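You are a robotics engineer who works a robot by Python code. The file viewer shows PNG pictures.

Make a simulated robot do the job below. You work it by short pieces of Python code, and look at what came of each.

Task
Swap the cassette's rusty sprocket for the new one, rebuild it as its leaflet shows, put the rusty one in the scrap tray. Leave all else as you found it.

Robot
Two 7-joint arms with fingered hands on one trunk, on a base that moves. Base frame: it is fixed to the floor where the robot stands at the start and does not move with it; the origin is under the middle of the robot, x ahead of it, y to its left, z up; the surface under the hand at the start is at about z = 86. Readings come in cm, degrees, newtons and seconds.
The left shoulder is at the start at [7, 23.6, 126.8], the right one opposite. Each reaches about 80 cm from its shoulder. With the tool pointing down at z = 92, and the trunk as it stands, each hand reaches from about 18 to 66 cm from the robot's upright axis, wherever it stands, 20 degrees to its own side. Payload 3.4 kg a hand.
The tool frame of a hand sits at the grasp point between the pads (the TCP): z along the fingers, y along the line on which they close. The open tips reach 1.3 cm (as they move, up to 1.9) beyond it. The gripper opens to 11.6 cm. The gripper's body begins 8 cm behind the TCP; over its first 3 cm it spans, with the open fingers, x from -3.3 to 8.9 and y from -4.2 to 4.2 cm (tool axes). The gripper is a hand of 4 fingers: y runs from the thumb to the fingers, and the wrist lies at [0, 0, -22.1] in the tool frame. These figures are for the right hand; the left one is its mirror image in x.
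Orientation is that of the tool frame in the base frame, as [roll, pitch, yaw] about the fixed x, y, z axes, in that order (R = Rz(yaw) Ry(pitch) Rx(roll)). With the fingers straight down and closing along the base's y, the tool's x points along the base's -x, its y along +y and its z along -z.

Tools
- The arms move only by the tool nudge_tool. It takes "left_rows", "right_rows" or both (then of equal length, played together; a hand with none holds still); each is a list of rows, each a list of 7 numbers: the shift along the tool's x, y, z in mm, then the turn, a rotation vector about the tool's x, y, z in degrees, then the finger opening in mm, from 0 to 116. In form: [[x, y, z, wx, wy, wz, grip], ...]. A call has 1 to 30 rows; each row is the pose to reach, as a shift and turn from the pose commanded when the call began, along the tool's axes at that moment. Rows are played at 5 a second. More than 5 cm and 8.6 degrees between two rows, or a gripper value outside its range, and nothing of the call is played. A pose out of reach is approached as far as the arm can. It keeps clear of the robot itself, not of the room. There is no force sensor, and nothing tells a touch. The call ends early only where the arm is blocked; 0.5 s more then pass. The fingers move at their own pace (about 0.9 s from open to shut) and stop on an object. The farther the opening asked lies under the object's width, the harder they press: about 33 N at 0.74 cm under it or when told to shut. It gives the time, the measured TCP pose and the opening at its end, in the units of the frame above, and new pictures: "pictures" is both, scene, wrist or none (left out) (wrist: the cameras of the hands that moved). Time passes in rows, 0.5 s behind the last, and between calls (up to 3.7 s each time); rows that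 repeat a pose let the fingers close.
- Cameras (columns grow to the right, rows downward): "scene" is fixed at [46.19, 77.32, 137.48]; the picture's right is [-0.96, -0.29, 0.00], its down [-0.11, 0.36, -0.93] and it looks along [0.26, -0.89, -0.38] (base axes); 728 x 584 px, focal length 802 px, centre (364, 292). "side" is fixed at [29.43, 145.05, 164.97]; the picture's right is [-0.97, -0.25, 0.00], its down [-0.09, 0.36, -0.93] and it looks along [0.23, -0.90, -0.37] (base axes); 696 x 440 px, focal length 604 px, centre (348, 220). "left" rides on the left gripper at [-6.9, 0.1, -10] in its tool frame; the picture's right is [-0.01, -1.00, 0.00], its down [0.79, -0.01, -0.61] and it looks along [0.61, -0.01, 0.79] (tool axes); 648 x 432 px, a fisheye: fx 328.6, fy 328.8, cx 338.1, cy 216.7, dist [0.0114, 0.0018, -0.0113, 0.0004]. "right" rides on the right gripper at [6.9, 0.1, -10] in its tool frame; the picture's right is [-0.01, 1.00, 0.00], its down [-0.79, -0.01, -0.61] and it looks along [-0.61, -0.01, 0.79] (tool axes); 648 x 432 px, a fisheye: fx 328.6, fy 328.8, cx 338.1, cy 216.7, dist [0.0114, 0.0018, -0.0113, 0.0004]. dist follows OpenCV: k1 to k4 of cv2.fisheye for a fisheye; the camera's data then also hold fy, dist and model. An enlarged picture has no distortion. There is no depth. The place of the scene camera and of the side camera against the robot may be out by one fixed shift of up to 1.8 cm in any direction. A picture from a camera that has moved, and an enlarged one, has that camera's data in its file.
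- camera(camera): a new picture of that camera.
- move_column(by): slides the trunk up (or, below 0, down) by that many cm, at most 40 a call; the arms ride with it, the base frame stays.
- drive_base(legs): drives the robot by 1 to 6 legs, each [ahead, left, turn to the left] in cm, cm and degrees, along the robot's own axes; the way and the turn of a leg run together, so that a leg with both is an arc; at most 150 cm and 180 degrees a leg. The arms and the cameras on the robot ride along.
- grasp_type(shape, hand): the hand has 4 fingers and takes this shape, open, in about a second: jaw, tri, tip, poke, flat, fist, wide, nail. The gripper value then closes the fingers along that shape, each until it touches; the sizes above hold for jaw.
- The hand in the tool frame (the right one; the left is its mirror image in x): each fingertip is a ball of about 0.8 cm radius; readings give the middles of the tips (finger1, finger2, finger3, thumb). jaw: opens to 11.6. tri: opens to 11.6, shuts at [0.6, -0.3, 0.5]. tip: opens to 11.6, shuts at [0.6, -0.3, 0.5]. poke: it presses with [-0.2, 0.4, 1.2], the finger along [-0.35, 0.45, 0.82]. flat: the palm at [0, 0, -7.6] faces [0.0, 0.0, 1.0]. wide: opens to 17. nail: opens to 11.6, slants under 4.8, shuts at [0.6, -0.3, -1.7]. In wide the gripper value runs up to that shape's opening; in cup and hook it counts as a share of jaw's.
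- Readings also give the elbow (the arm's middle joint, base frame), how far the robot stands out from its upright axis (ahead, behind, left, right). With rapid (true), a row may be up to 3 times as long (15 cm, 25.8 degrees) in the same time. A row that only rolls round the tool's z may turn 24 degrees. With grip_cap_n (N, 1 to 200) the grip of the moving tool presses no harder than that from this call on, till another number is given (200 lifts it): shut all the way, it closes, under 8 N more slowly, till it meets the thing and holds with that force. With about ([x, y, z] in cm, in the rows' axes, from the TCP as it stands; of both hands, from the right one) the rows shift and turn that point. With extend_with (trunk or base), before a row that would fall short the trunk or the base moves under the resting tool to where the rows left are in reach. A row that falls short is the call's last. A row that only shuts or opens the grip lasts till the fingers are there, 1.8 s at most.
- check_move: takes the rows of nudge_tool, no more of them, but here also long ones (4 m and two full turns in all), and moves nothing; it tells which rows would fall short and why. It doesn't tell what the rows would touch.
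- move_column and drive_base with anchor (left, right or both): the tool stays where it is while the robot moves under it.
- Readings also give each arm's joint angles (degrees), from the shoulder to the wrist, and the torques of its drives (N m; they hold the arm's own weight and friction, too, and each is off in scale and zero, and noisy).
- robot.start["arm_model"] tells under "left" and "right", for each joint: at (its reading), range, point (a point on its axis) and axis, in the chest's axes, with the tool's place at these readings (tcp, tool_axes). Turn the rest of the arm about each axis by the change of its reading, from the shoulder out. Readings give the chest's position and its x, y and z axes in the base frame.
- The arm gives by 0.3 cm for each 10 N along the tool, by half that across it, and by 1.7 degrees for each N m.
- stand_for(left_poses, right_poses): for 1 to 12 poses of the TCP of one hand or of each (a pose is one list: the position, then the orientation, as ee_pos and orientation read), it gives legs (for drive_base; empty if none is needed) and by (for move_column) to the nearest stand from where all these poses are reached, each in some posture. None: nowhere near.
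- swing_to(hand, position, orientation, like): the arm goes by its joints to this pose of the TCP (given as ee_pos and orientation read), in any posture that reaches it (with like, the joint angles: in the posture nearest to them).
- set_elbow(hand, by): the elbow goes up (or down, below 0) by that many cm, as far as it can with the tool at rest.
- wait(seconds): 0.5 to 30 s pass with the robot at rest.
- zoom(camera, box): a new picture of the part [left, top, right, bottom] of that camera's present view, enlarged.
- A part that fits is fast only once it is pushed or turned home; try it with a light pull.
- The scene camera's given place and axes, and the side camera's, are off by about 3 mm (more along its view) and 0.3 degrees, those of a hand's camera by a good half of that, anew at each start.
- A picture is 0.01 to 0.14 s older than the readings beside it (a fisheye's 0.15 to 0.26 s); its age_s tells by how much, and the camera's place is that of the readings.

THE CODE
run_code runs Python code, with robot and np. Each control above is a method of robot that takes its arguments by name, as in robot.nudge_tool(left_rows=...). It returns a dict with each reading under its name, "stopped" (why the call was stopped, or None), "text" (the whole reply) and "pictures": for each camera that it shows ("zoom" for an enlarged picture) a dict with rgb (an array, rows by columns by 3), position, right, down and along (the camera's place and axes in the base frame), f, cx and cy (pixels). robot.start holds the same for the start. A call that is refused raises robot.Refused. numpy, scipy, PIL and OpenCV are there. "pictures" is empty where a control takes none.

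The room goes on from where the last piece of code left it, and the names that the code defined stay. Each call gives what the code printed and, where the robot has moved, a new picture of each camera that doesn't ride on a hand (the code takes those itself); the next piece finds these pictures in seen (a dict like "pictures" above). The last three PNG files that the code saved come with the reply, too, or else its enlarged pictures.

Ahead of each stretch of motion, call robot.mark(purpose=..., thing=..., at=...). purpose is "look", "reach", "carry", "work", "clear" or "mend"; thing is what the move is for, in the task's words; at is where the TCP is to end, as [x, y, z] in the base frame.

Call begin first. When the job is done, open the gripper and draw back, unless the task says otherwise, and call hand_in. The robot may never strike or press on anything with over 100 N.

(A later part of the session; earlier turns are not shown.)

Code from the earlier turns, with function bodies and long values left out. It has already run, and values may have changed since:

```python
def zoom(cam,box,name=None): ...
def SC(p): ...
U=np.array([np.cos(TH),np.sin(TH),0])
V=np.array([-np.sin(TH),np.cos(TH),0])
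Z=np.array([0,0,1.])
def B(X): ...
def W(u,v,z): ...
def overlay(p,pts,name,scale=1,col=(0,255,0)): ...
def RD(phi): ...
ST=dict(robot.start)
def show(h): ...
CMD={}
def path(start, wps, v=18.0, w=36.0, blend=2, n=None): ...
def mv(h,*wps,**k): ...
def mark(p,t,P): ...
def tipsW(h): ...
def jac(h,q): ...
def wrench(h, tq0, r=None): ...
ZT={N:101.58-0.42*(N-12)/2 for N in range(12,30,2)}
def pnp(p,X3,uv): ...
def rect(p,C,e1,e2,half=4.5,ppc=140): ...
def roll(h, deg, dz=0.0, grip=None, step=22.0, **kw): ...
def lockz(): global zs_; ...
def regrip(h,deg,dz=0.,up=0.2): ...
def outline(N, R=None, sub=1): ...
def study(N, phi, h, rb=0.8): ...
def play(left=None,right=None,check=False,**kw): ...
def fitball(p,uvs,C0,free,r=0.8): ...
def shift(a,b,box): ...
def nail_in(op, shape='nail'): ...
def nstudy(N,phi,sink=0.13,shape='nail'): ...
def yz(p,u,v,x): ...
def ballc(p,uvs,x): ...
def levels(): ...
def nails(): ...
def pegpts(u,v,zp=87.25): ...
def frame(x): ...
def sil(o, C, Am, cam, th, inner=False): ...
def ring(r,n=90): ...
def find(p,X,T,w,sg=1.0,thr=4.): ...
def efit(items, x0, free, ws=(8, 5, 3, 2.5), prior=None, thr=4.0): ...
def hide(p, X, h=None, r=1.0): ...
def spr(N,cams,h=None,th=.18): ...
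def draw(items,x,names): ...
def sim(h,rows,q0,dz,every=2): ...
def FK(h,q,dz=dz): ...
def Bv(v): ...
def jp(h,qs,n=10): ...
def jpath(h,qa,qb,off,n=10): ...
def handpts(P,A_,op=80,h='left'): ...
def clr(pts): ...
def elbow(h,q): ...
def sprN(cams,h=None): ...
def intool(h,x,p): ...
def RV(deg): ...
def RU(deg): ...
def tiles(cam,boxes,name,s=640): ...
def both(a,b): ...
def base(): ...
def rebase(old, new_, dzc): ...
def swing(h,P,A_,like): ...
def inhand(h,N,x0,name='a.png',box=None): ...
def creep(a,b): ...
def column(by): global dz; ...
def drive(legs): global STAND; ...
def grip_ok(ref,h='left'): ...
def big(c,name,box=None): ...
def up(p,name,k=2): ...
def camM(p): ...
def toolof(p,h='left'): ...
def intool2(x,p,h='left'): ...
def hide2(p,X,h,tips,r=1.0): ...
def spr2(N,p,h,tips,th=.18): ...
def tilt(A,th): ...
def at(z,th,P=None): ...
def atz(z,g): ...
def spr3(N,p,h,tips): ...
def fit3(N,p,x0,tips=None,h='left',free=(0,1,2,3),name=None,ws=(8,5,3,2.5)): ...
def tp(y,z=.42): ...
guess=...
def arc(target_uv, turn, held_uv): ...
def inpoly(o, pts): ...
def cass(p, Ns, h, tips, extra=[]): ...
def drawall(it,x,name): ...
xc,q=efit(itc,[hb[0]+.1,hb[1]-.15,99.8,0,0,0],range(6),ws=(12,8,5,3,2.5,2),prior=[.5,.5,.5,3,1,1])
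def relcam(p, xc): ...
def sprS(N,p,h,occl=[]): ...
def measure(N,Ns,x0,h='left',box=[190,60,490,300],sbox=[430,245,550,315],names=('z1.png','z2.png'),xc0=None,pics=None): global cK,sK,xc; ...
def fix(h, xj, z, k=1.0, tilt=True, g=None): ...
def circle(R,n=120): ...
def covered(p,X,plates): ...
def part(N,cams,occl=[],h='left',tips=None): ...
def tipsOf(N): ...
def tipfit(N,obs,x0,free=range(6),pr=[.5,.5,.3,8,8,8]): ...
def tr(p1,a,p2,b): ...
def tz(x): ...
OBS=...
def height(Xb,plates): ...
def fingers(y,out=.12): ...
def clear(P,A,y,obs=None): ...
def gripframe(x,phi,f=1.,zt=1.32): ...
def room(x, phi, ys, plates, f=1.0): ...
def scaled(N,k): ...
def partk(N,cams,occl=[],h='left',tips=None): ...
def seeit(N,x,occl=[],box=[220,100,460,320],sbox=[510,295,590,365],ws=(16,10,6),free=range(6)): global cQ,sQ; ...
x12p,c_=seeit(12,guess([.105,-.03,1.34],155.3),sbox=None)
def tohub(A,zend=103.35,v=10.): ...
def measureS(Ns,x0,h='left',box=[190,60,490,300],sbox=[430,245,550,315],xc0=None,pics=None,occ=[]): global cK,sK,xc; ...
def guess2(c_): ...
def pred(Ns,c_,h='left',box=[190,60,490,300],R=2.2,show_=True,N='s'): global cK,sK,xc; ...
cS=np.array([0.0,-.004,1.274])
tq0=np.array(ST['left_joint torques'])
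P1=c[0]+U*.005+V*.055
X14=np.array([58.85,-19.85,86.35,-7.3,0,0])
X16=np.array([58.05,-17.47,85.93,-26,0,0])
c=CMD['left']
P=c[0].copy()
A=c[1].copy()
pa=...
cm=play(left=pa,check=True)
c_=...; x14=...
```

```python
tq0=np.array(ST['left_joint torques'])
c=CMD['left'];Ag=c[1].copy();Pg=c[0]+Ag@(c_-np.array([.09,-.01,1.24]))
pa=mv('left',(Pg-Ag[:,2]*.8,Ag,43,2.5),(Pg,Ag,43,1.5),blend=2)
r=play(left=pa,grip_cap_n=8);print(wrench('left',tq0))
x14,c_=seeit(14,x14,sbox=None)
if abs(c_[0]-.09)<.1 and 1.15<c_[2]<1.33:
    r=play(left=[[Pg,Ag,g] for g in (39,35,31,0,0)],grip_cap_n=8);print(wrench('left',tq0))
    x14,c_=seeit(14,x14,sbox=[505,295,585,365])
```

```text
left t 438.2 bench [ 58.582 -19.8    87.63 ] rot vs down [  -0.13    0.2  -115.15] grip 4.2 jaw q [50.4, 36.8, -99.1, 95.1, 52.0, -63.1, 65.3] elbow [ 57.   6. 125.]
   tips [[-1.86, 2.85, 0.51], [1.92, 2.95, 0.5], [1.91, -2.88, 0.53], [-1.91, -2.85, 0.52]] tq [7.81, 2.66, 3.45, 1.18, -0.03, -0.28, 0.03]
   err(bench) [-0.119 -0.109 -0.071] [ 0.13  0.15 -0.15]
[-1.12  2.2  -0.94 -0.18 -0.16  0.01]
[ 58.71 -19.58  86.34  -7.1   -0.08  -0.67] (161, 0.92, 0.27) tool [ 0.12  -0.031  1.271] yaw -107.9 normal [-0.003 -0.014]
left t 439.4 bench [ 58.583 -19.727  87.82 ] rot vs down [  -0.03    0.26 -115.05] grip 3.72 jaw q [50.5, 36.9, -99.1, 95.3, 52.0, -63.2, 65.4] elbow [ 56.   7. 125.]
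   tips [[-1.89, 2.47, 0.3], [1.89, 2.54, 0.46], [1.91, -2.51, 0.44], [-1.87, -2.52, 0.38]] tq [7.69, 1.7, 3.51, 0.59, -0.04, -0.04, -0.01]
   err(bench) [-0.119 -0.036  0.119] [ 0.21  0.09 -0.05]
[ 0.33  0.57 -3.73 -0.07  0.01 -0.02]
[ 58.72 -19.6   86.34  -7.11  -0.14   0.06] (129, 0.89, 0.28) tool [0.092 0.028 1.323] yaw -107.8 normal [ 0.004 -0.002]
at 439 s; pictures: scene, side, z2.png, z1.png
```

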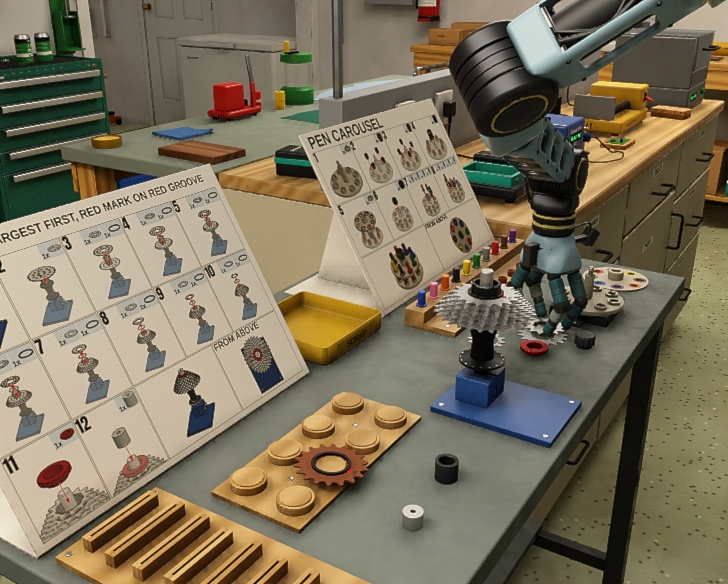

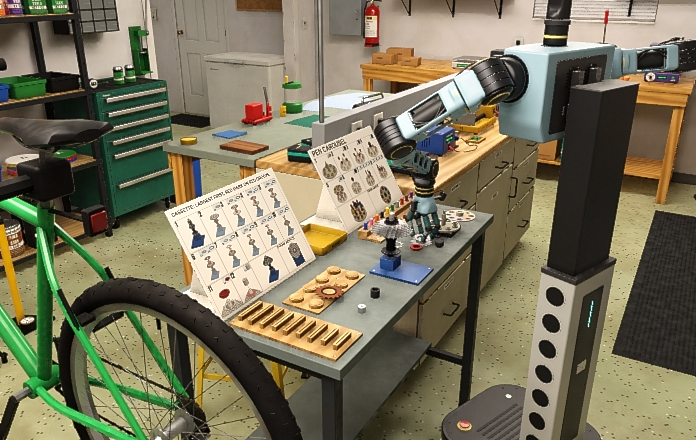

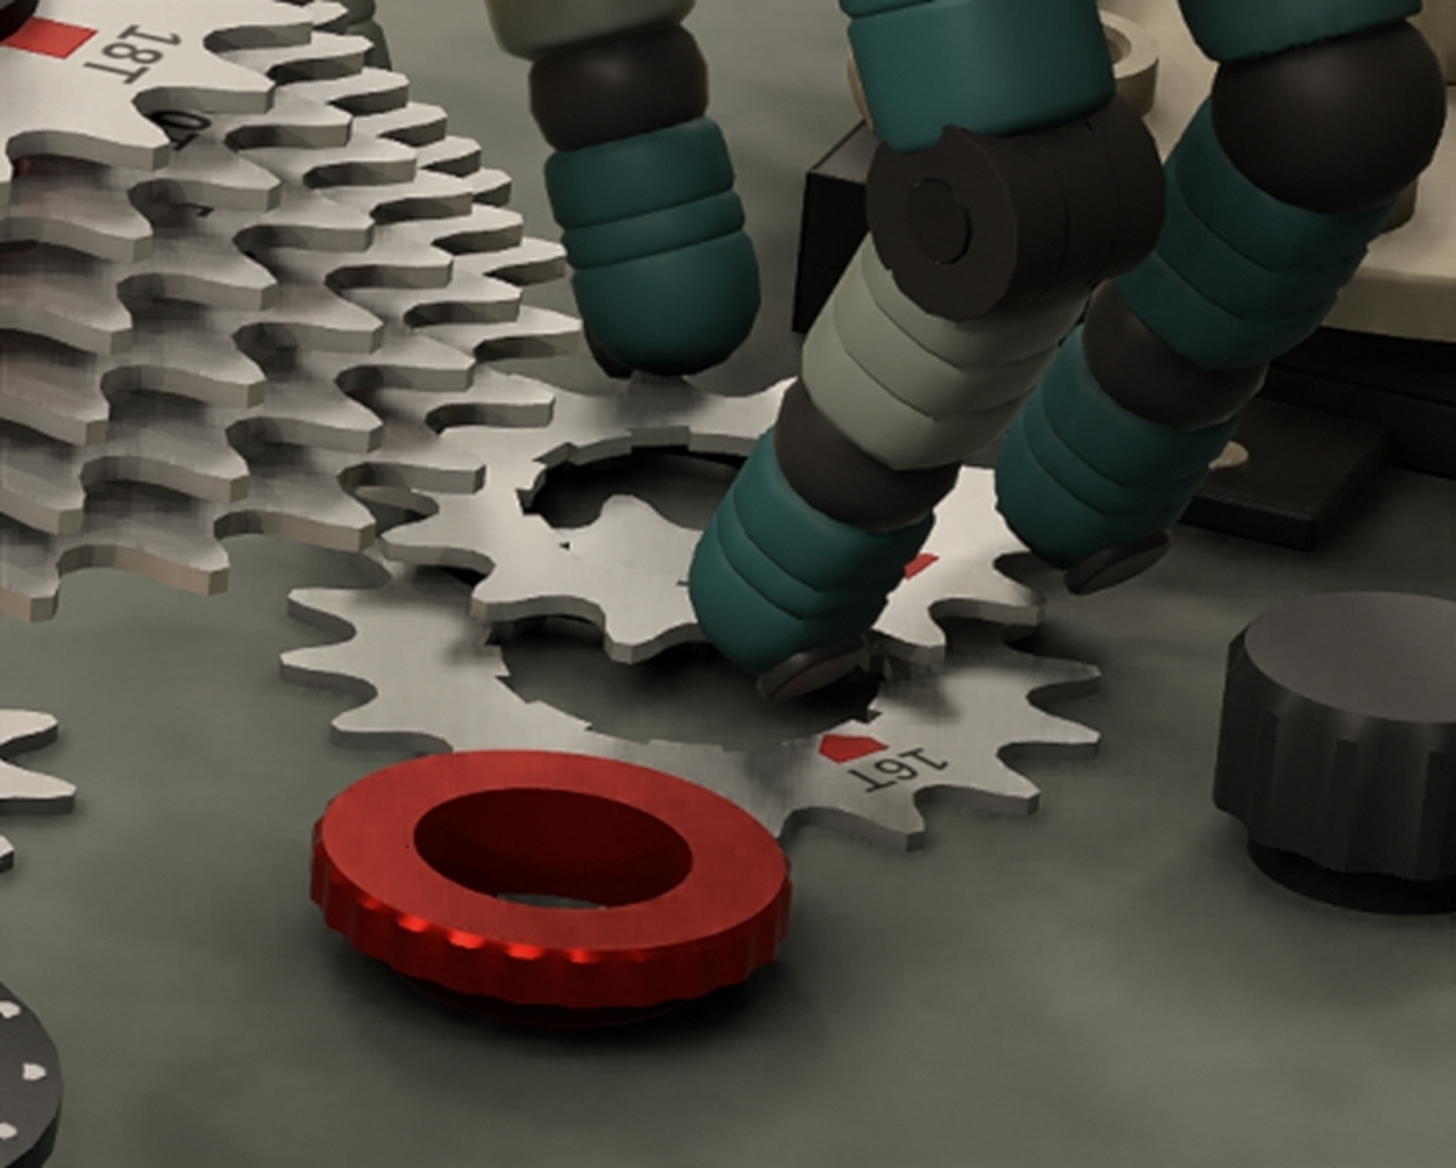

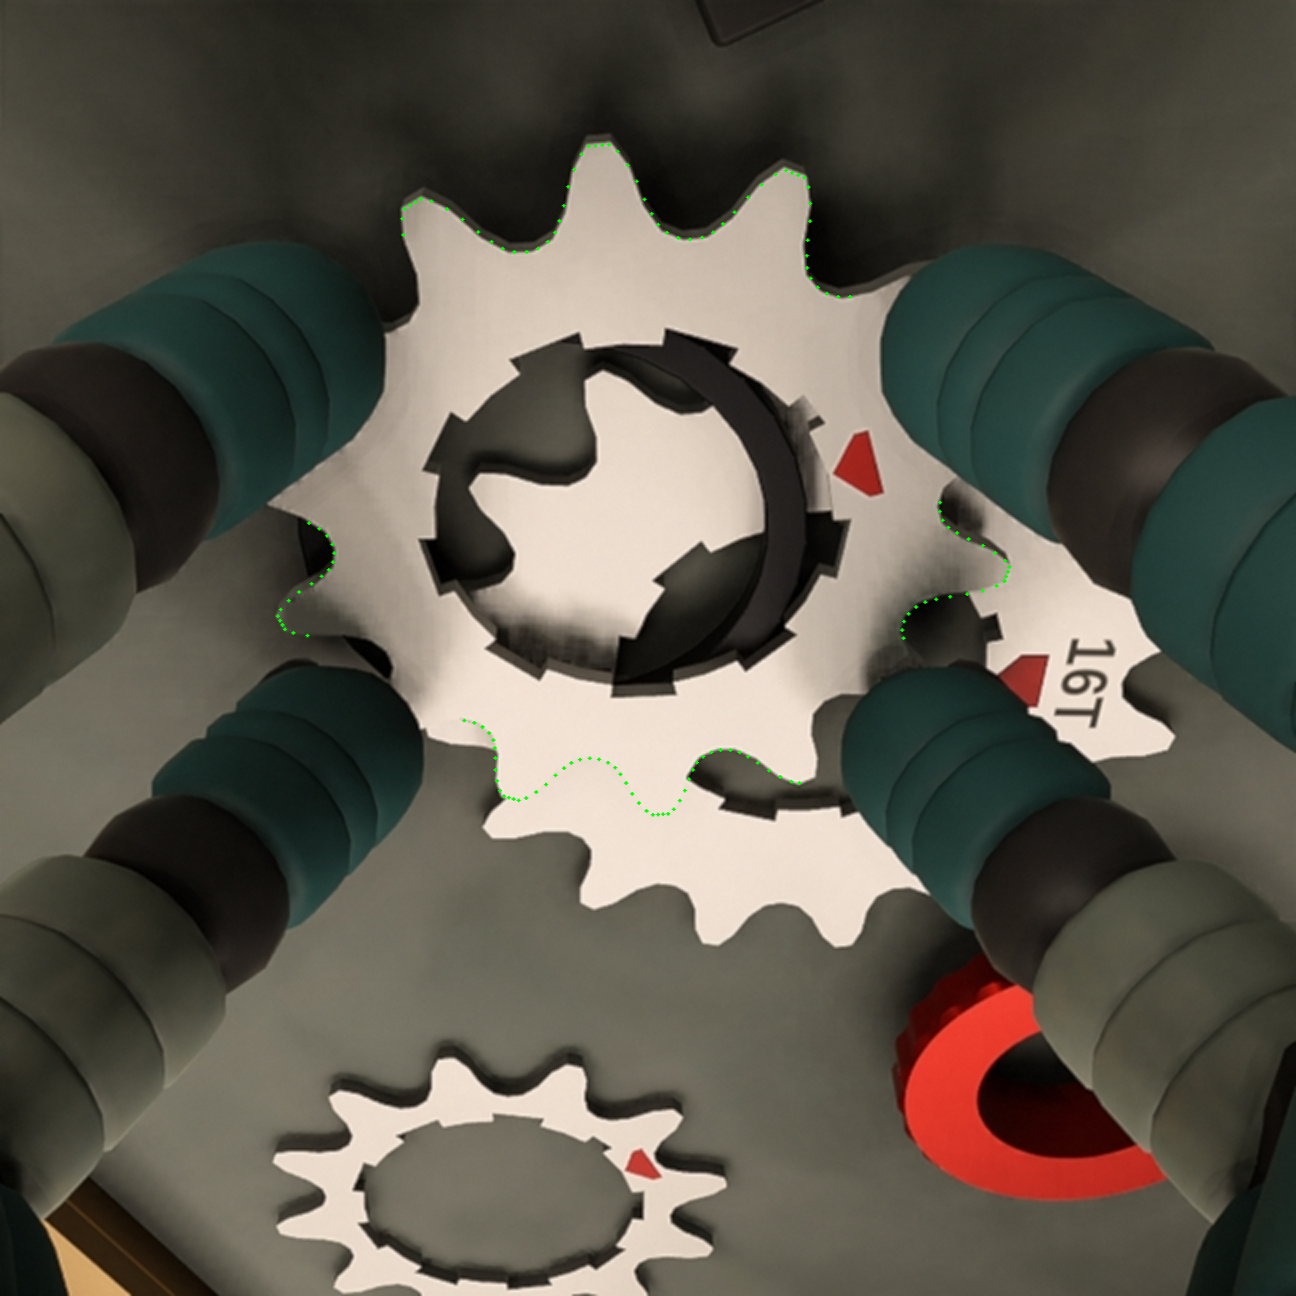

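```python
import inspect
print(CMD['left']); print(B(CMD['left'][0])); print(x14,c_); print(OBS); print(X16,x12p); print(ZT); print(xc)
print(ST.keys())
```

```text
[array([ 51.274, -34.707,  87.701]), array([[ 0.65,  0.76,  0.  ],
       [ 0.76, -0.65,  0.  ],
       [ 0.  ,  0.  , -1.  ]]), 0]
[ 58.701 -19.691  87.701]
[ 58.724 -19.595  86.343  -7.111  -0.141   0.061] [0.092 0.028 1.323]
{'lock': (57.15, -11.75, 2.15, 86.75), 'knob': (51.8, -17.3, 1.58, 87.65), 'caro': (55.55, -30.1, 6.3, 88.6), 'post': (55.55, -30.1, 0.9, 93.0), 'cass': (np.float64(57.811558136315696), np.float64(4.8661941855407225), 6.0, 101.0), 'tab': (55.4, -24.0, 1.3, 86.2)}
[ 58.05 -17.47  85.93 -26.     0.     0.  ] [ 64.316 -11.578  86.068   0.001   0.199  -0.509]
{12: 101.58, 14: 101.16, 16: 100.74, 18: 100.32, 20: 99.89999999999999, 22: 99.48, 24: 99.06, 26: 98.64, 28: 98.22}
[58.135  4.801 99.782  0.009  0.     0.   ]
dict_keys(['stopped', 'text', 't', 'left_ee_pos', 'left_orientation', 'left_grip_width', 'left_shape', 'left_fingertips', 'left_joint angles', 'left_joint torques', 'left_elbow', 'right_ee_pos', 'right_orientation', 'right_grip_width', 'right_shape', 'right_fingertips', 'right_joint angles', 'right_joint torques', 'right_elbow', "left joints allow a turn about the tool's z of", 'trunk travel left (down, up)', 'robot x, y, heading', 'stands out', 'chest position', 'chest axes', 'pictures'])
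at 439 s; pictures: none, as the robot has not moved
```

```python
c=CMD['left'];b=B(c[0])
mark('carry','14T sprocket',W(72.5,-3,87.3))
pa=mv('left',(W(b[0],b[1],b[2]+.5),None,0,1.5),(W(b[0],b[1],89.6),None,0,3),blend=2)
r=play(left=pa,grip_cap_n=8);show('left')
x14h,c_=seeit(14,guess(c_,-107.8))
```

```text
left t 441.0 bench [ 58.621 -19.789  89.51 ] rot vs down [  -0.13    0.2  -115.15] grip 3.15 jaw q [51.7, 38.6, -98.3, 99.0, 52.7, -65.5, 65.9] elbow [ 57.   7. 126.]
   tips [[-1.89, 2.47, 0.3], [1.91, 1.5, 0.13], [1.87, -2.58, 0.54], [-1.88, -1.76, 0.23]] tq [9.06, 1.37, 4.26, 0.98, -0.04, -0.15, 0.03]
   err(bench) [-0.08  -0.098 -0.09 ] [ 0.13  0.15 -0.15]
left t 441.0 bench [ 58.621 -19.789  89.51 ] rot vs down [  -0.13    0.2  -115.15] grip 3.15 jaw q [51.7, 38.6, -98.3, 99.0, 52.7, -65.5, 65.9] elbow [ 57.   7. 126.]
   tips [[-1.89, 2.47, 0.3], [1.91, 1.5, 0.13], [1.87, -2.58, 0.54], [-1.88, -1.76, 0.23]] tq [9.06, 1.37, 4.26, 0.98, -0.04, -0.15, 0.03]
[ 58.61 -19.65  88.18  -8.88   2.21   4.47] (80, 0.86, 0.37) tool [-0.032 -0.103  1.249] yaw -106.1 normal [-0.002  0.084]
at 441 s; pictures: scene, side, z2.png, z1.png
```

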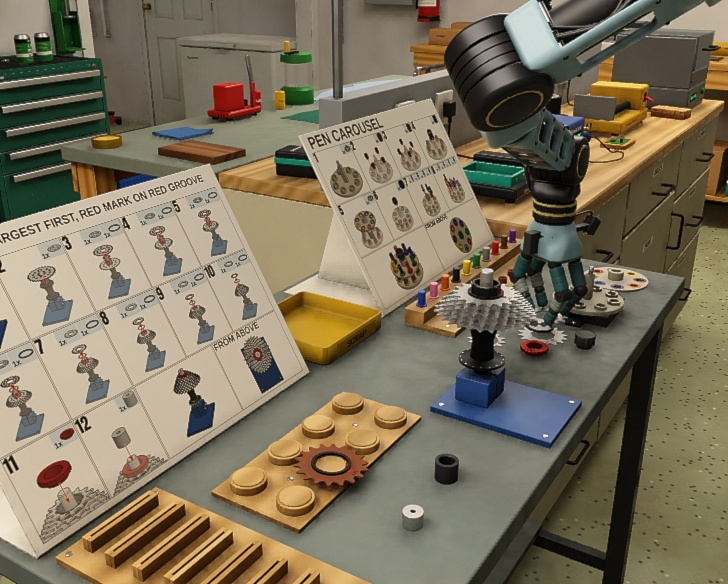

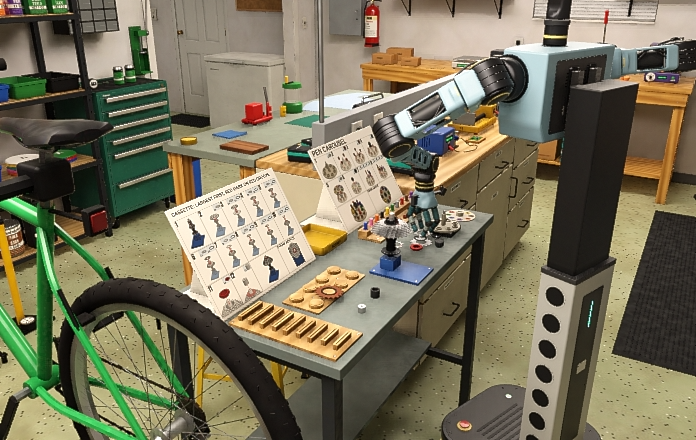

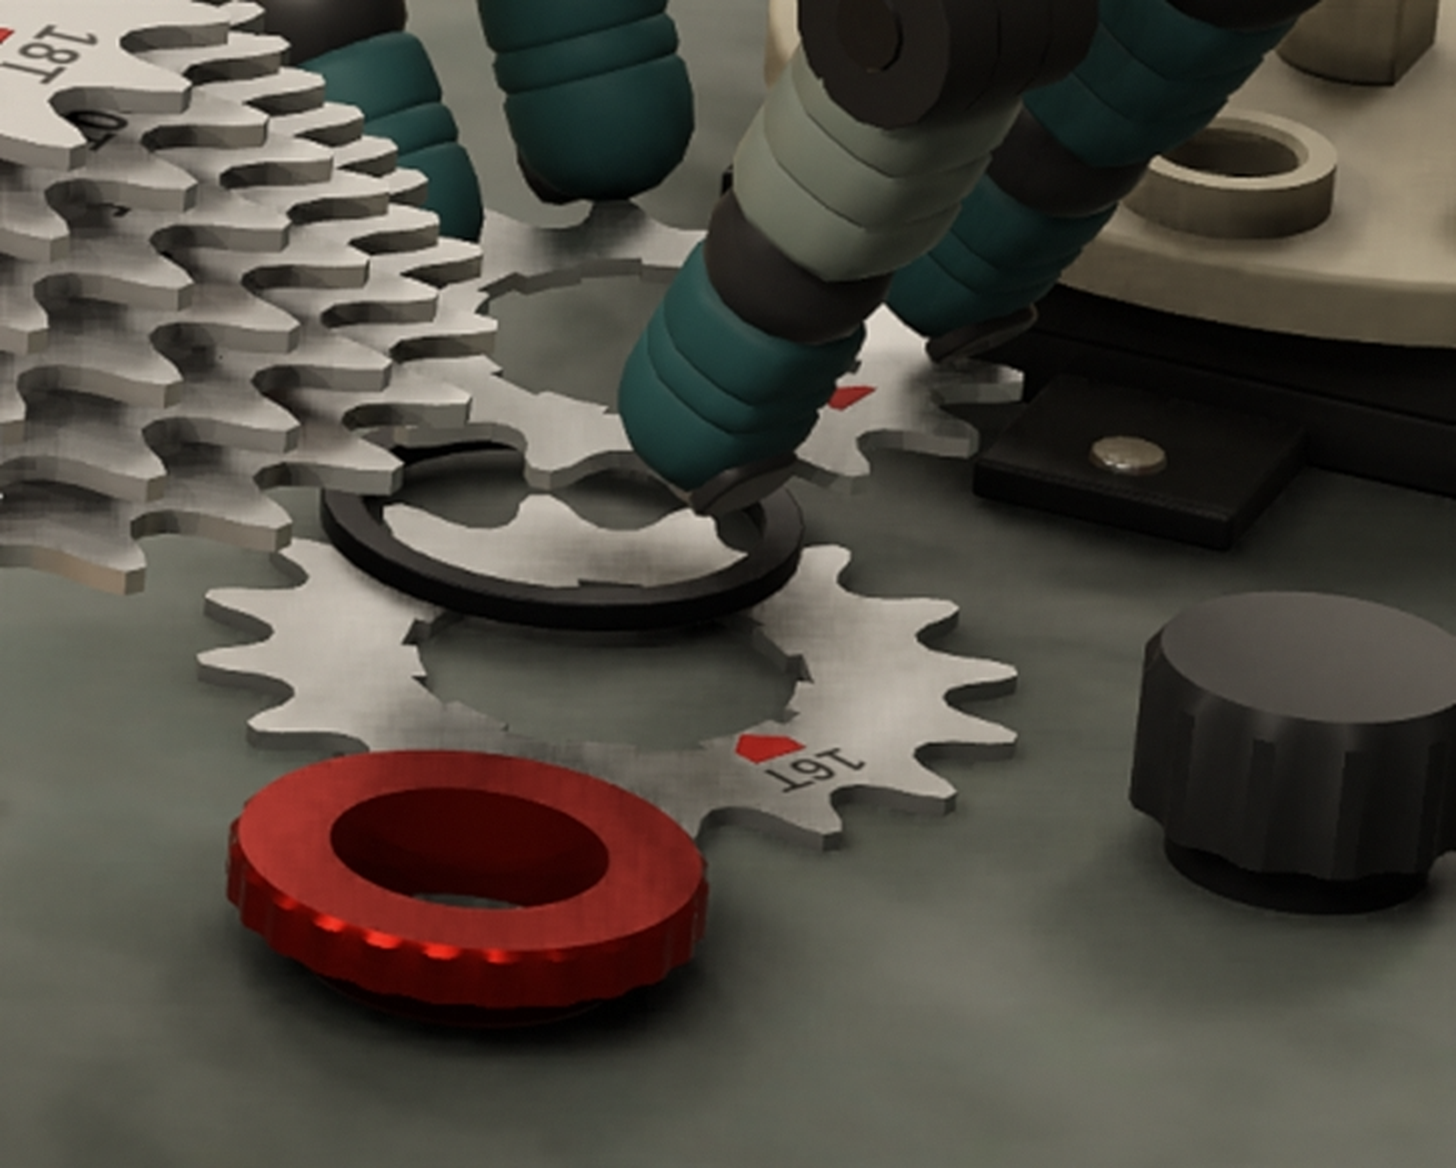

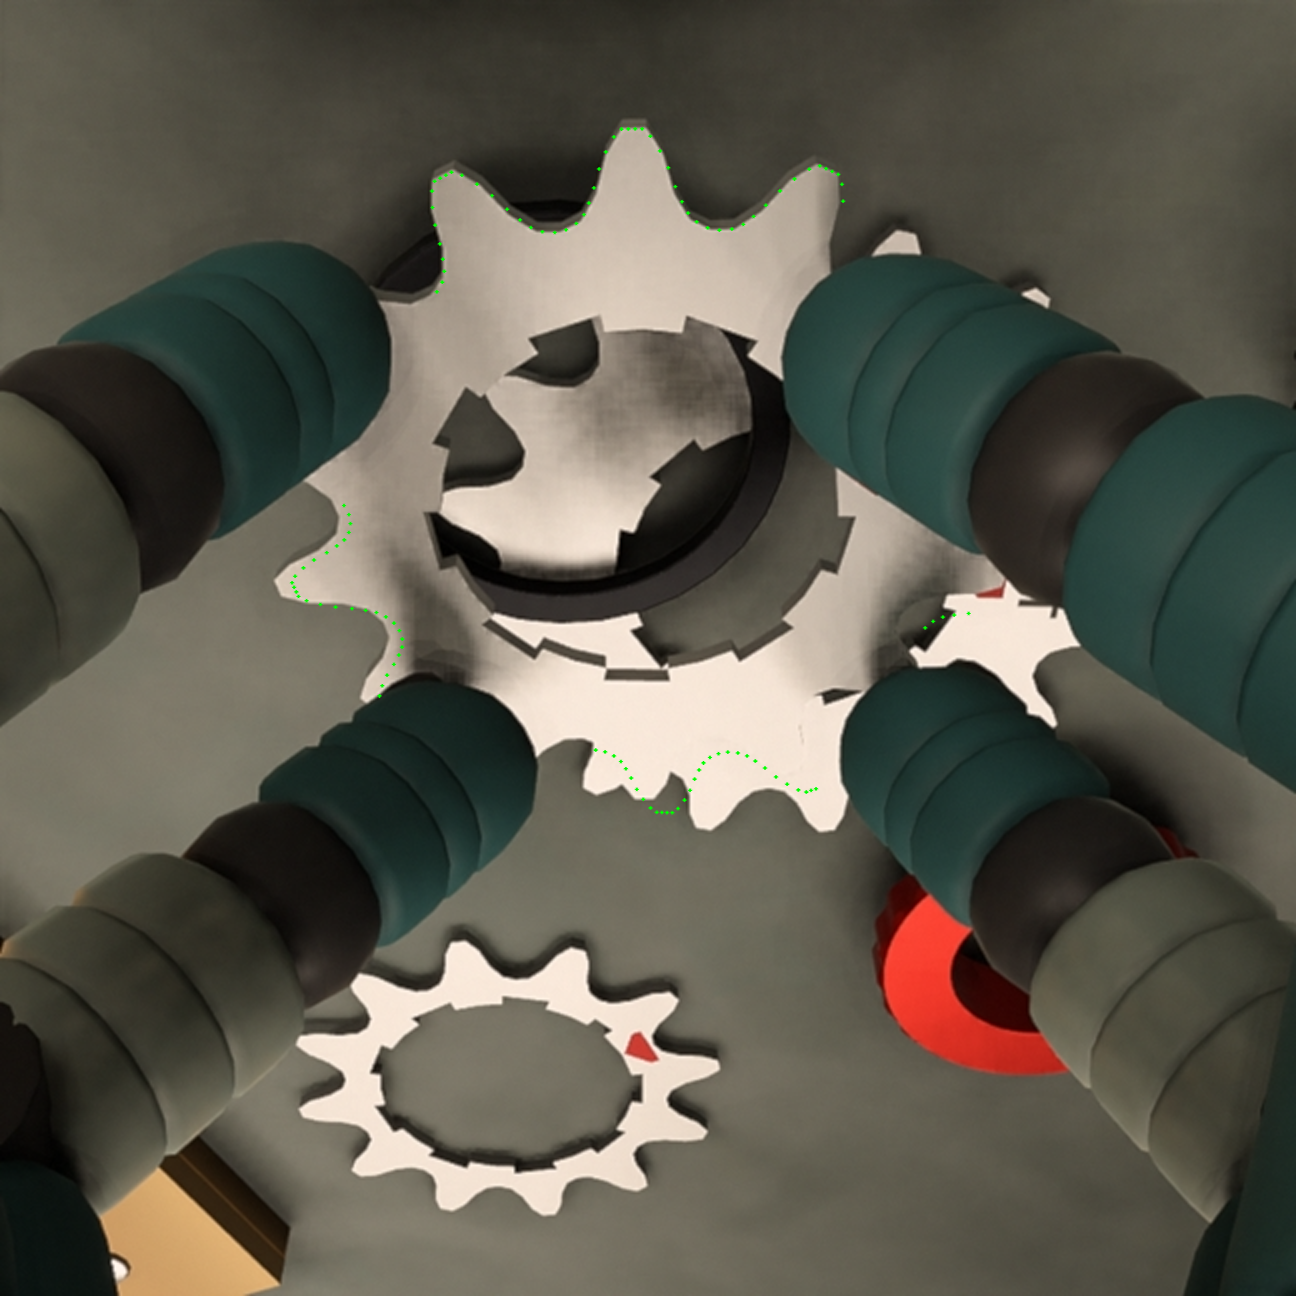

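```python
s=SC(zoom('scene',[330,230,630,430]))
pts=[]
for (u,v) in [(71.5,-3),(51.2,-7.3),(64.3,-22.5)]:
    pts+=[W(u+3.05*np.cos(t),v+3.05*np.sin(t),85.8) for t in np.linspace(0,6.28,60)]
pts+=[W(68.6,v,85.8) for v in np.linspace(-10,-40,60)]
overlay(s,np.array(pts),'z2.png')
c=CMD['left'];b=B(c[0])
pa=mv('left',(W(62,-13.5,89.9),None,0),(W(65.3,-5.5,89.9),None,0),(W(71.5,-3,89.0),None,0),(W(71.5,-3,87.7),None,0,3),v=6,blend=3)
print(len(pa),play(left=pa,check=True))
pb=mv('left',(W(56.5,-16,90.6),None,0),(W(51.2,-7.3,89.6),None,0),(W(51.2,-7.3,87.7),None,0,3),v=6,blend=3)
print(len(pb),play(left=pb,check=True))
p=robot.camera(camera='left')['pictures']['left'];up(p,'z1.png')
```

```text
23 every row is in reach
left fingertips at the last pose, as now bent (base frame): [[68.7, -25.2, 87.2], [70.3, -21.6, 87.5], [67.3, -19.0, 87.1], [65.4, -22.4, 87.4]]
18 every row is in reach
left fingertips at the last pose, as now bent (base frame): [[48.0, -23.8, 87.3], [49.6, -20.2, 87.6], [46.6, -17.6, 87.2], [44.7, -21.0, 87.5]]
at 444 s; pictures: scene, side, z2.png, z1.png
```

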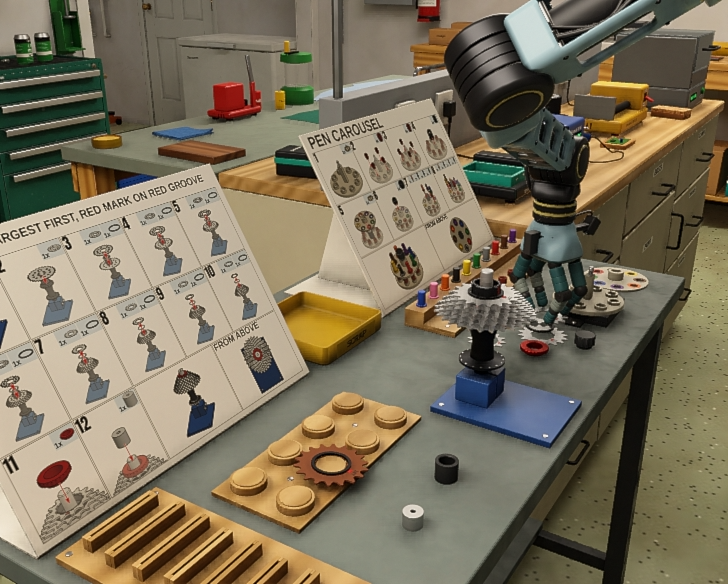

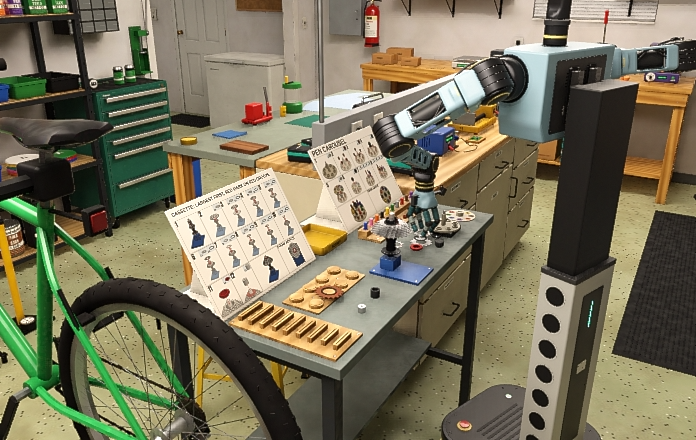

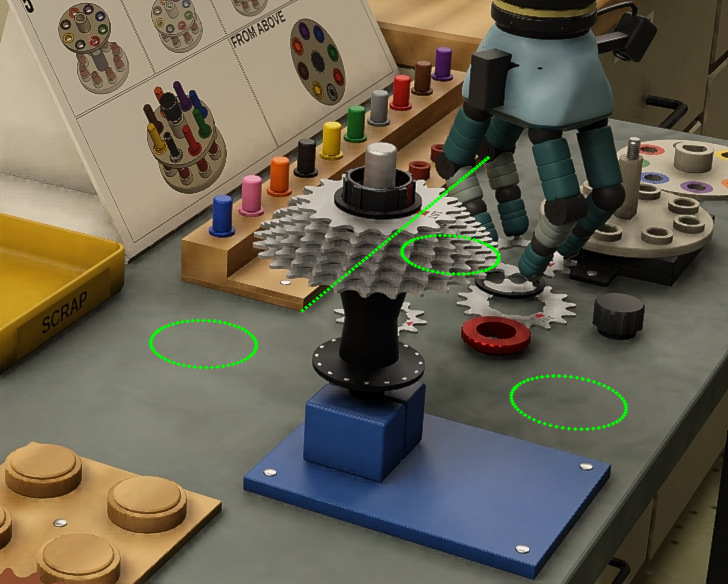

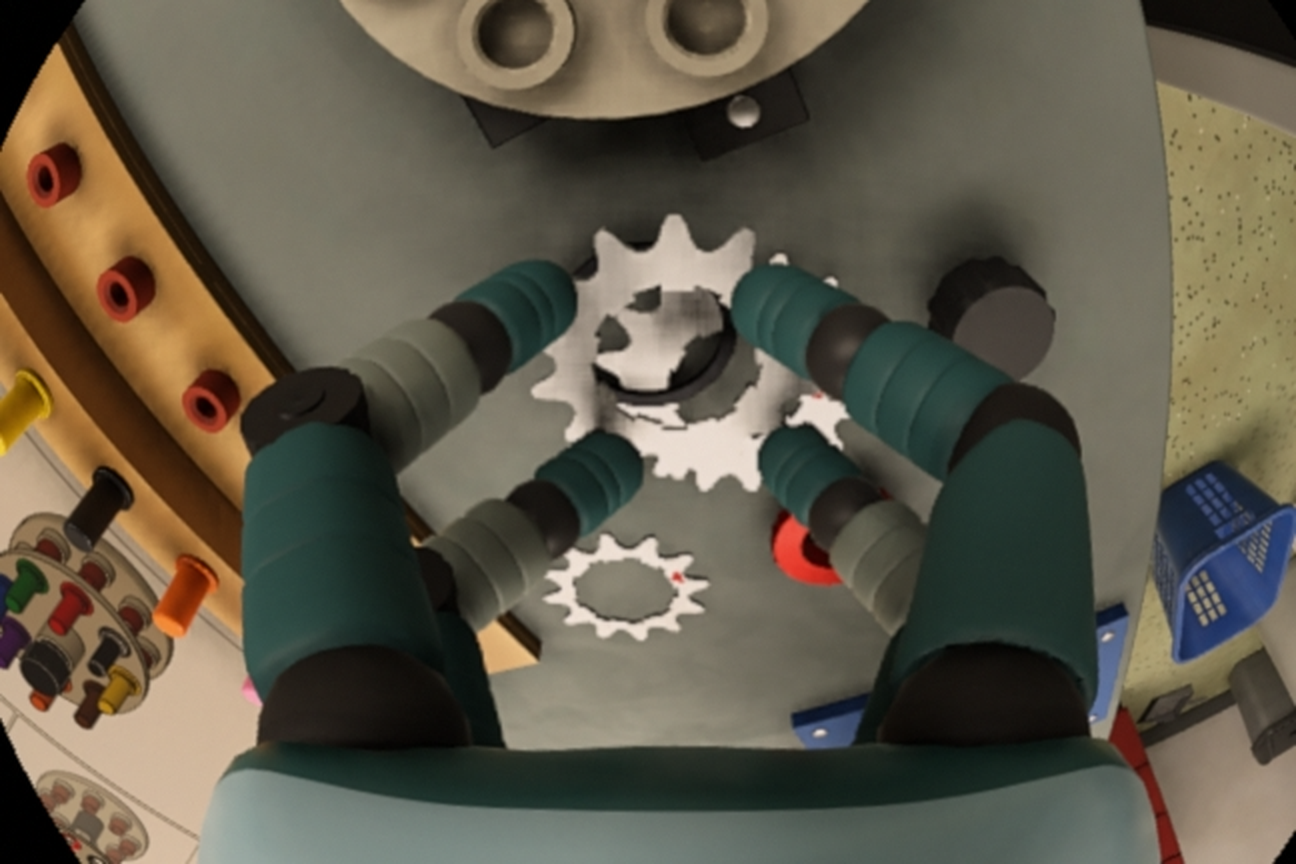

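```python
print([clear(q[0],q[1],2.5)['cass'] for q in pa])
pa=mv('left',(W(62,-13.5,89.7),None,0),(W(65.8,-6,89.7),None,0),(W(71.3,-3,88.8),None,0),(W(71.3,-3,87.7),None,0,3),v=6,blend=3)
mark('carry','14T sprocket',W(71.3,-3,87.3))
r=play(left=pa,grip_cap_n=8);tq0=np.array(ST['left_joint torques'])
x14h,c_=seeit(14,guess(c_,-106.1),sbox=[375,310,455,380])
```

```text
[14.15, 13.35, 12.28, 11.24, 10.21, 9.21, 8.23, 7.28, 6.37, 5.52, 4.77, 4.12, 3.6, 3.33, 3.4, 3.7, 4.1, 4.6, 5.19, 5.77, 6.26, 6.6, 6.72]
left t 449.0 bench [71.399 -3.041 87.62 ] rot vs down [  -0.23    0.14 -115.15] grip 3.12 jaw q [53.3, 54.8, -96.8, 80.8, 71.8, -51.3, 28.6] elbow [ 56.  14. 129.]
   tips [[-1.89, 2.47, 0.3], [1.85, 1.35, 0.12], [1.87, -2.58, 0.54], [-1.88, -1.76, 0.23]] tq [8.28, 4.06, 4.39, -0.81, -0.21, -0.06, -0.03]
   err(bench) [ 0.099 -0.041 -0.08 ] [ 0.05  0.22 -0.15]
[ 71.21  -2.9   86.09 -10.99   0.06  -0.66] (136, 0.96, 0.34) tool [ 0.018 -0.015  1.448] yaw -104.0 normal [-0.007 -0.014]
at 449 s; pictures: scene, side, z2.png, z1.png
```

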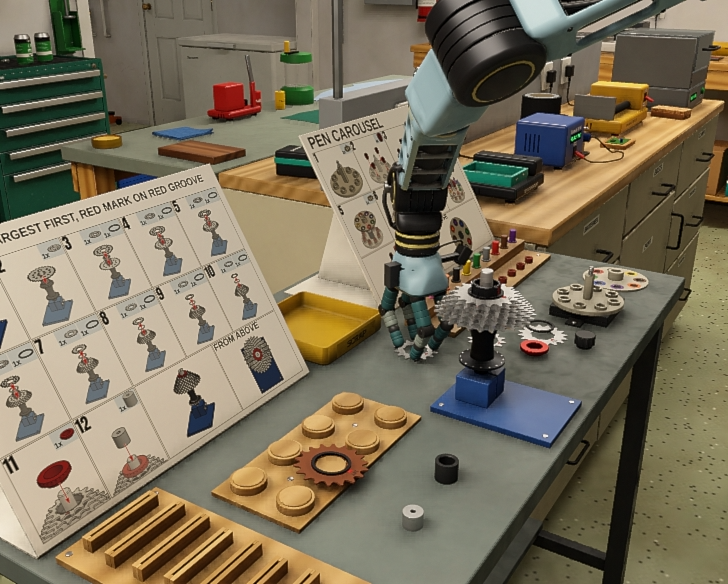

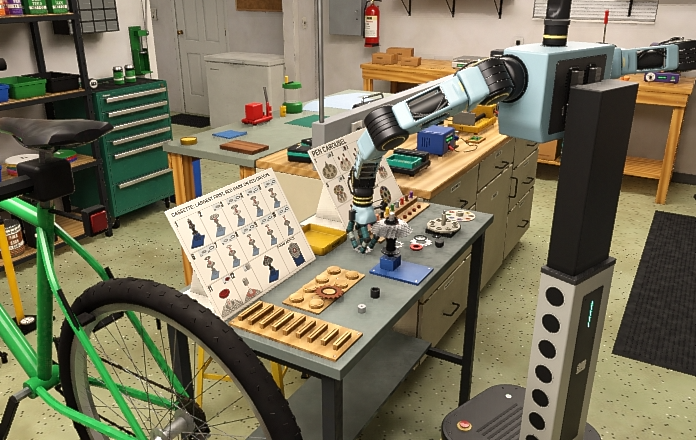

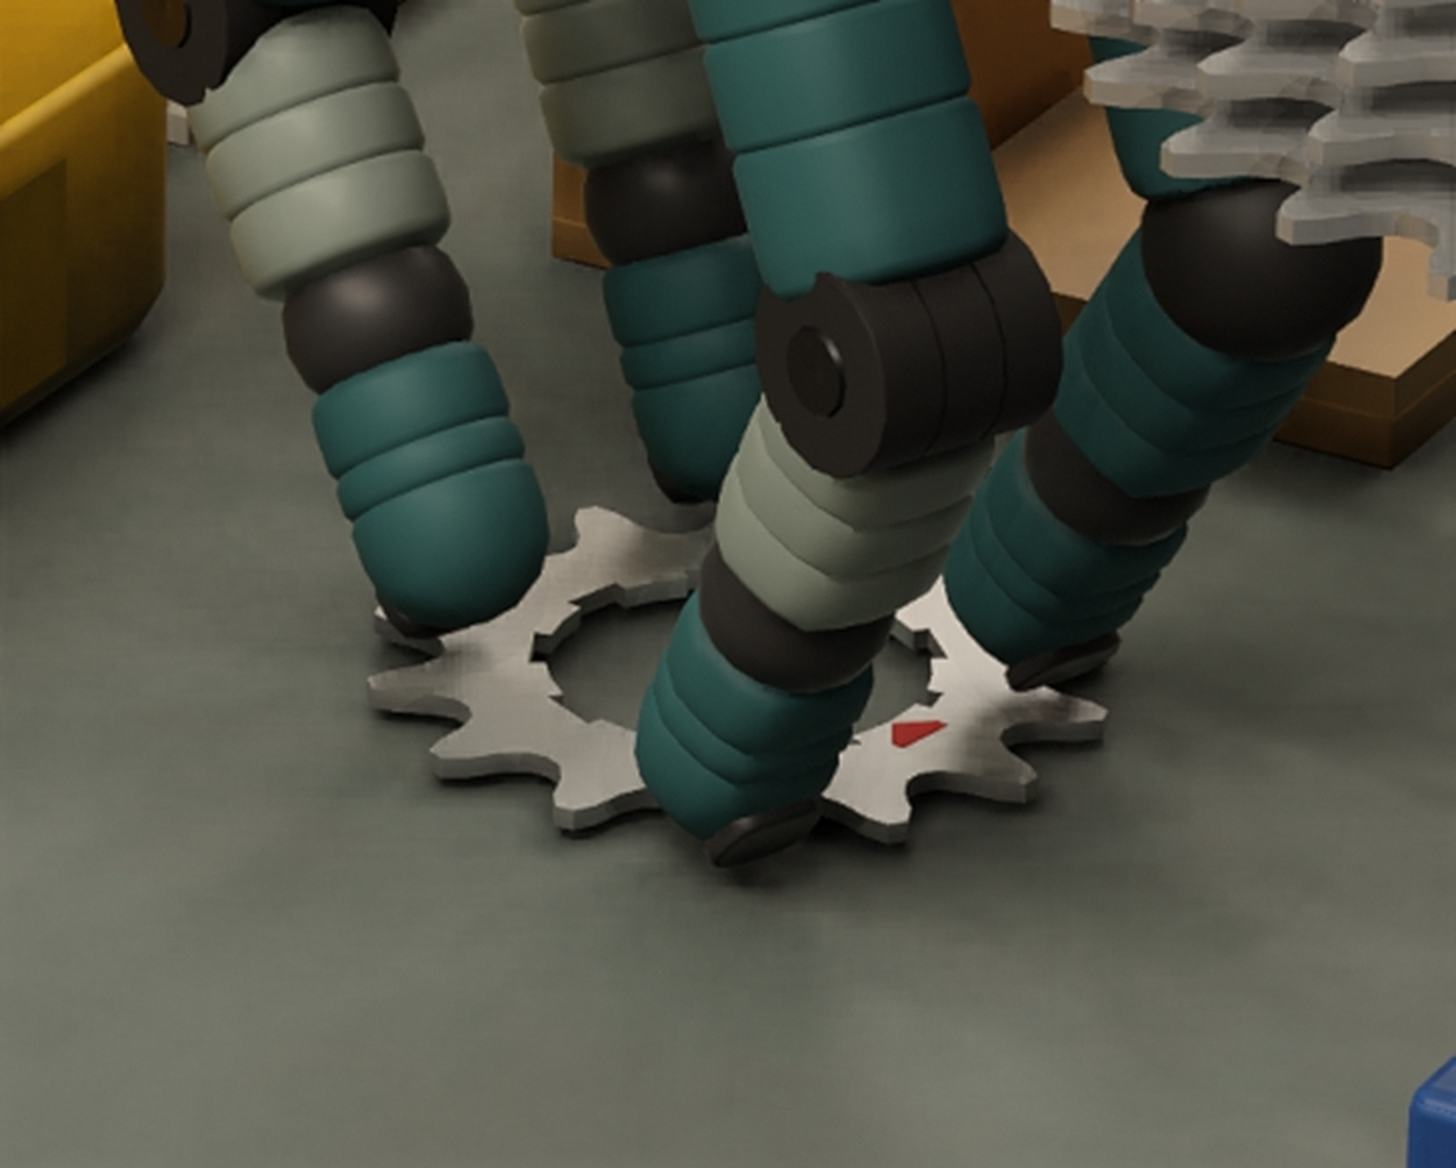

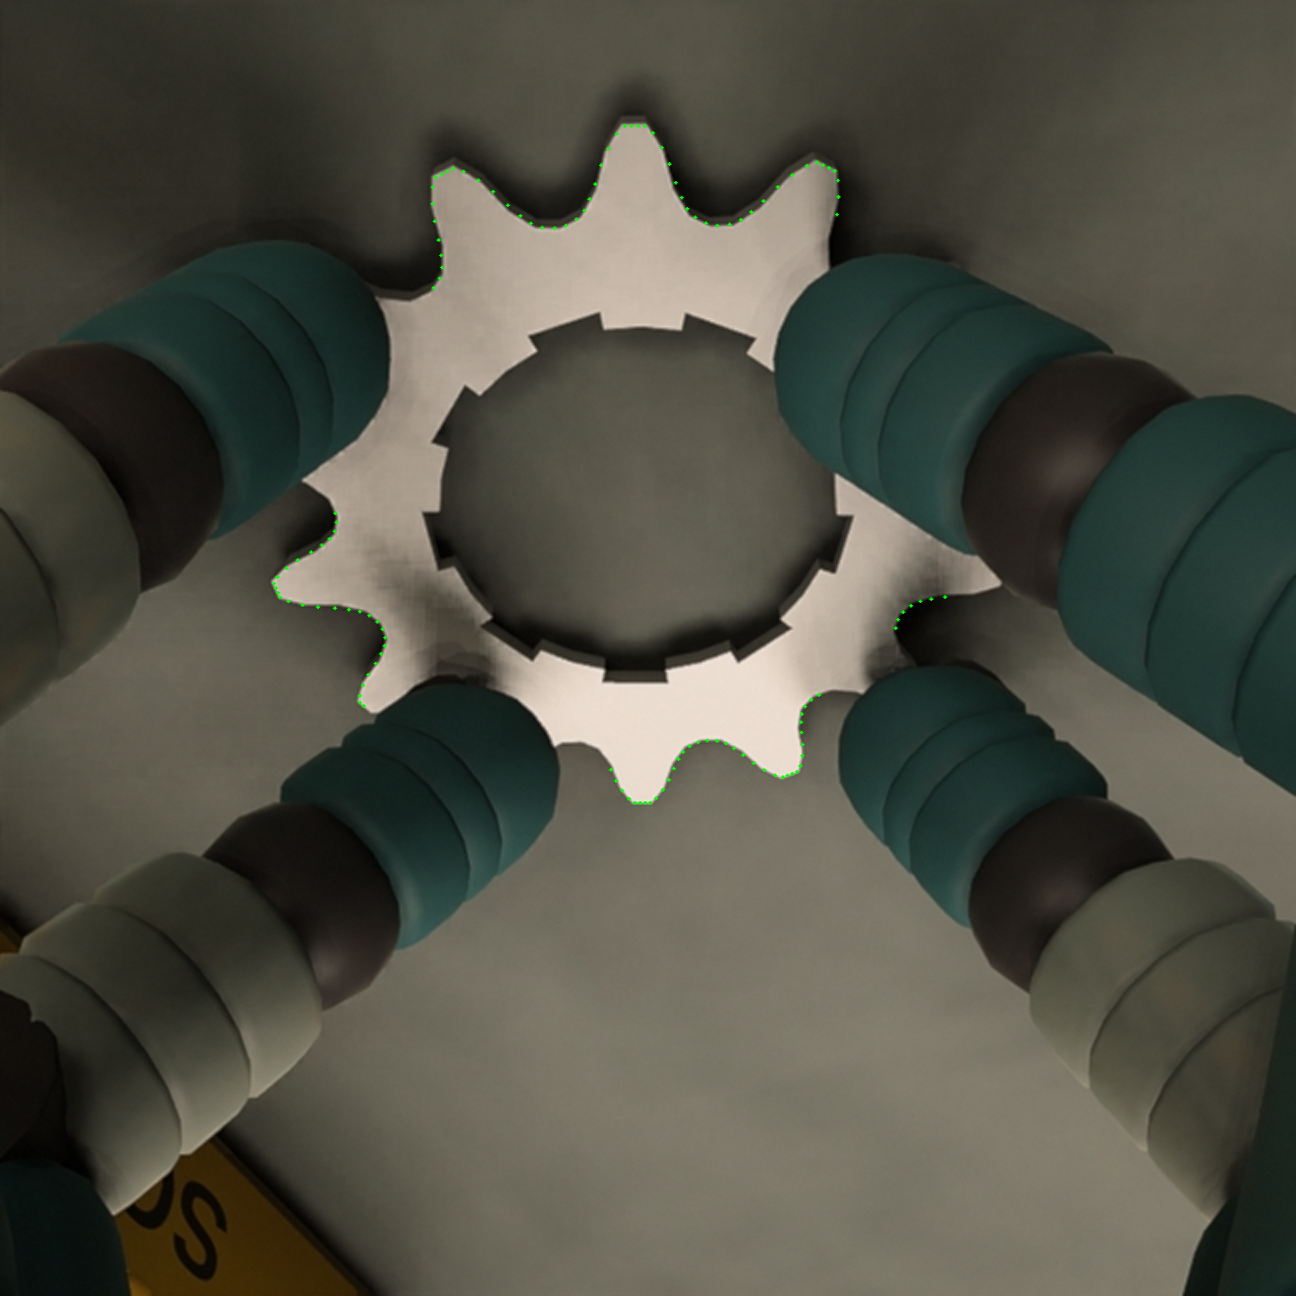

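```python
c=CMD['left'];b=B(c[0])
pa=mv('left',(W(b[0],b[1],87.45),None,0,1.5),blend=1)
r=play(left=pa,grip_cap_n=8)
mark('clear','14T sprocket',W(b[0],b[1],89.6))
c=CMD['left']
r=play(left=[[c[0],c[1],38],[c[0]+[0,0,.1],c[1],43]],grip_cap_n=8)
x14p,_=seeit(14,x14h,sbox=None)
pa=mv('left',(W(b[0],b[1],89.6),None,43,8),(W(65.8,-6.5,90.3),RD(232),34),(W(62,-13.5,90.3),RD(205),24),(W(59.5,-19.5,89.6),RD(190),20),(W(59.5,-19.5,88.8),RD(190),20,5),v=14,w=45,blend=3)
print(play(left=pa,check=True)[:30],[clear(q[0],q[1],2.5)['cass'] for q in pa])
mark('reach','spacer',W(59.5,-19.5,88.8))
r=play(left=pa,grip_cap_n=8);tq0=np.array(ST['left_joint torques'])
xA,c_=seeit('s',[59.5,-19.5,86.2,0,0,0],free=[0,1,2,4,5])
```

```text
left t 451.8 bench [71.268 -2.984 87.41 ] rot vs down [  -0.13    0.2  -115.15] grip 3.12 jaw q [53.2, 54.6, -96.8, 80.4, 71.9, -51.2, 28.4] elbow [ 55.  14. 129.]
   tips [[-1.89, 2.47, 0.3], [1.85, 1.35, 0.12], [1.86, -2.56, 0.44], [-1.88, -1.76, 0.23]] tq [7.53, 4.06, 3.98, -0.83, -0.06, -0.09, -0.12]
   err(bench) [-0.032  0.016 -0.04 ] [ 0.13  0.15 -0.15]
left t 453.3 bench [71.231 -3.036 87.41 ] rot vs down [  -0.13    0.2  -115.15] grip 4.34 jaw q [53.2, 54.7, -96.8, 80.6, 71.7, -51.2, 28.6] elbow [ 55.  14. 129.]
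   tips [[-1.93, 2.77, 0.44], [1.93, 3.11, 0.47], [1.95, -2.84, 0.39], [-1.86, -3.07, 0.45]] tq [9.17, 5.14, 4.23, -0.47, -0.02, -0.12, 0.0]
   err(bench) [-0.069 -0.036 -0.14 ] [ 0.13  0.15 -0.15]
[ 71.36  -3.07  85.99 -11.09  -0.05  -0.23] (206, 0.95, 0.28) tool [ 0.088 -0.01   1.416] yaw -103.9 normal [-0.    -0.006]
every row is in reach
left fin [6.4, 5.53, 4.45, 3.7, 3.69, 4.55, 5.97, 7.82, 10.04, 12.07, 13.05, 13.17]
Traceback (most recent call last):
  File "code204", line 11, in <module>
    r=play(left=pa,grip_cap_n=8);tq0=np.array(ST['left_joint torques'])
  File "code47", line 8, in play
    r=_play(left,right,**kw)
  File "code22", line 42, in play
    r=upd(robot.nudge_tool(**{h+'_rows':torows(CMD[h],S[h][i:i+30]) for h in S},**kw))
          ~~~~~~~~~~~~~~~~^^^^^^^^^^^^^^^^^^^^^^^^^^^^^^^^^^^^^^^^^^^^^^^^^^^^^^^^^^^
Refused: row 7 steps farther than a row can; nothing moved
at 453 s; pictures: scene, side, z1.png
```

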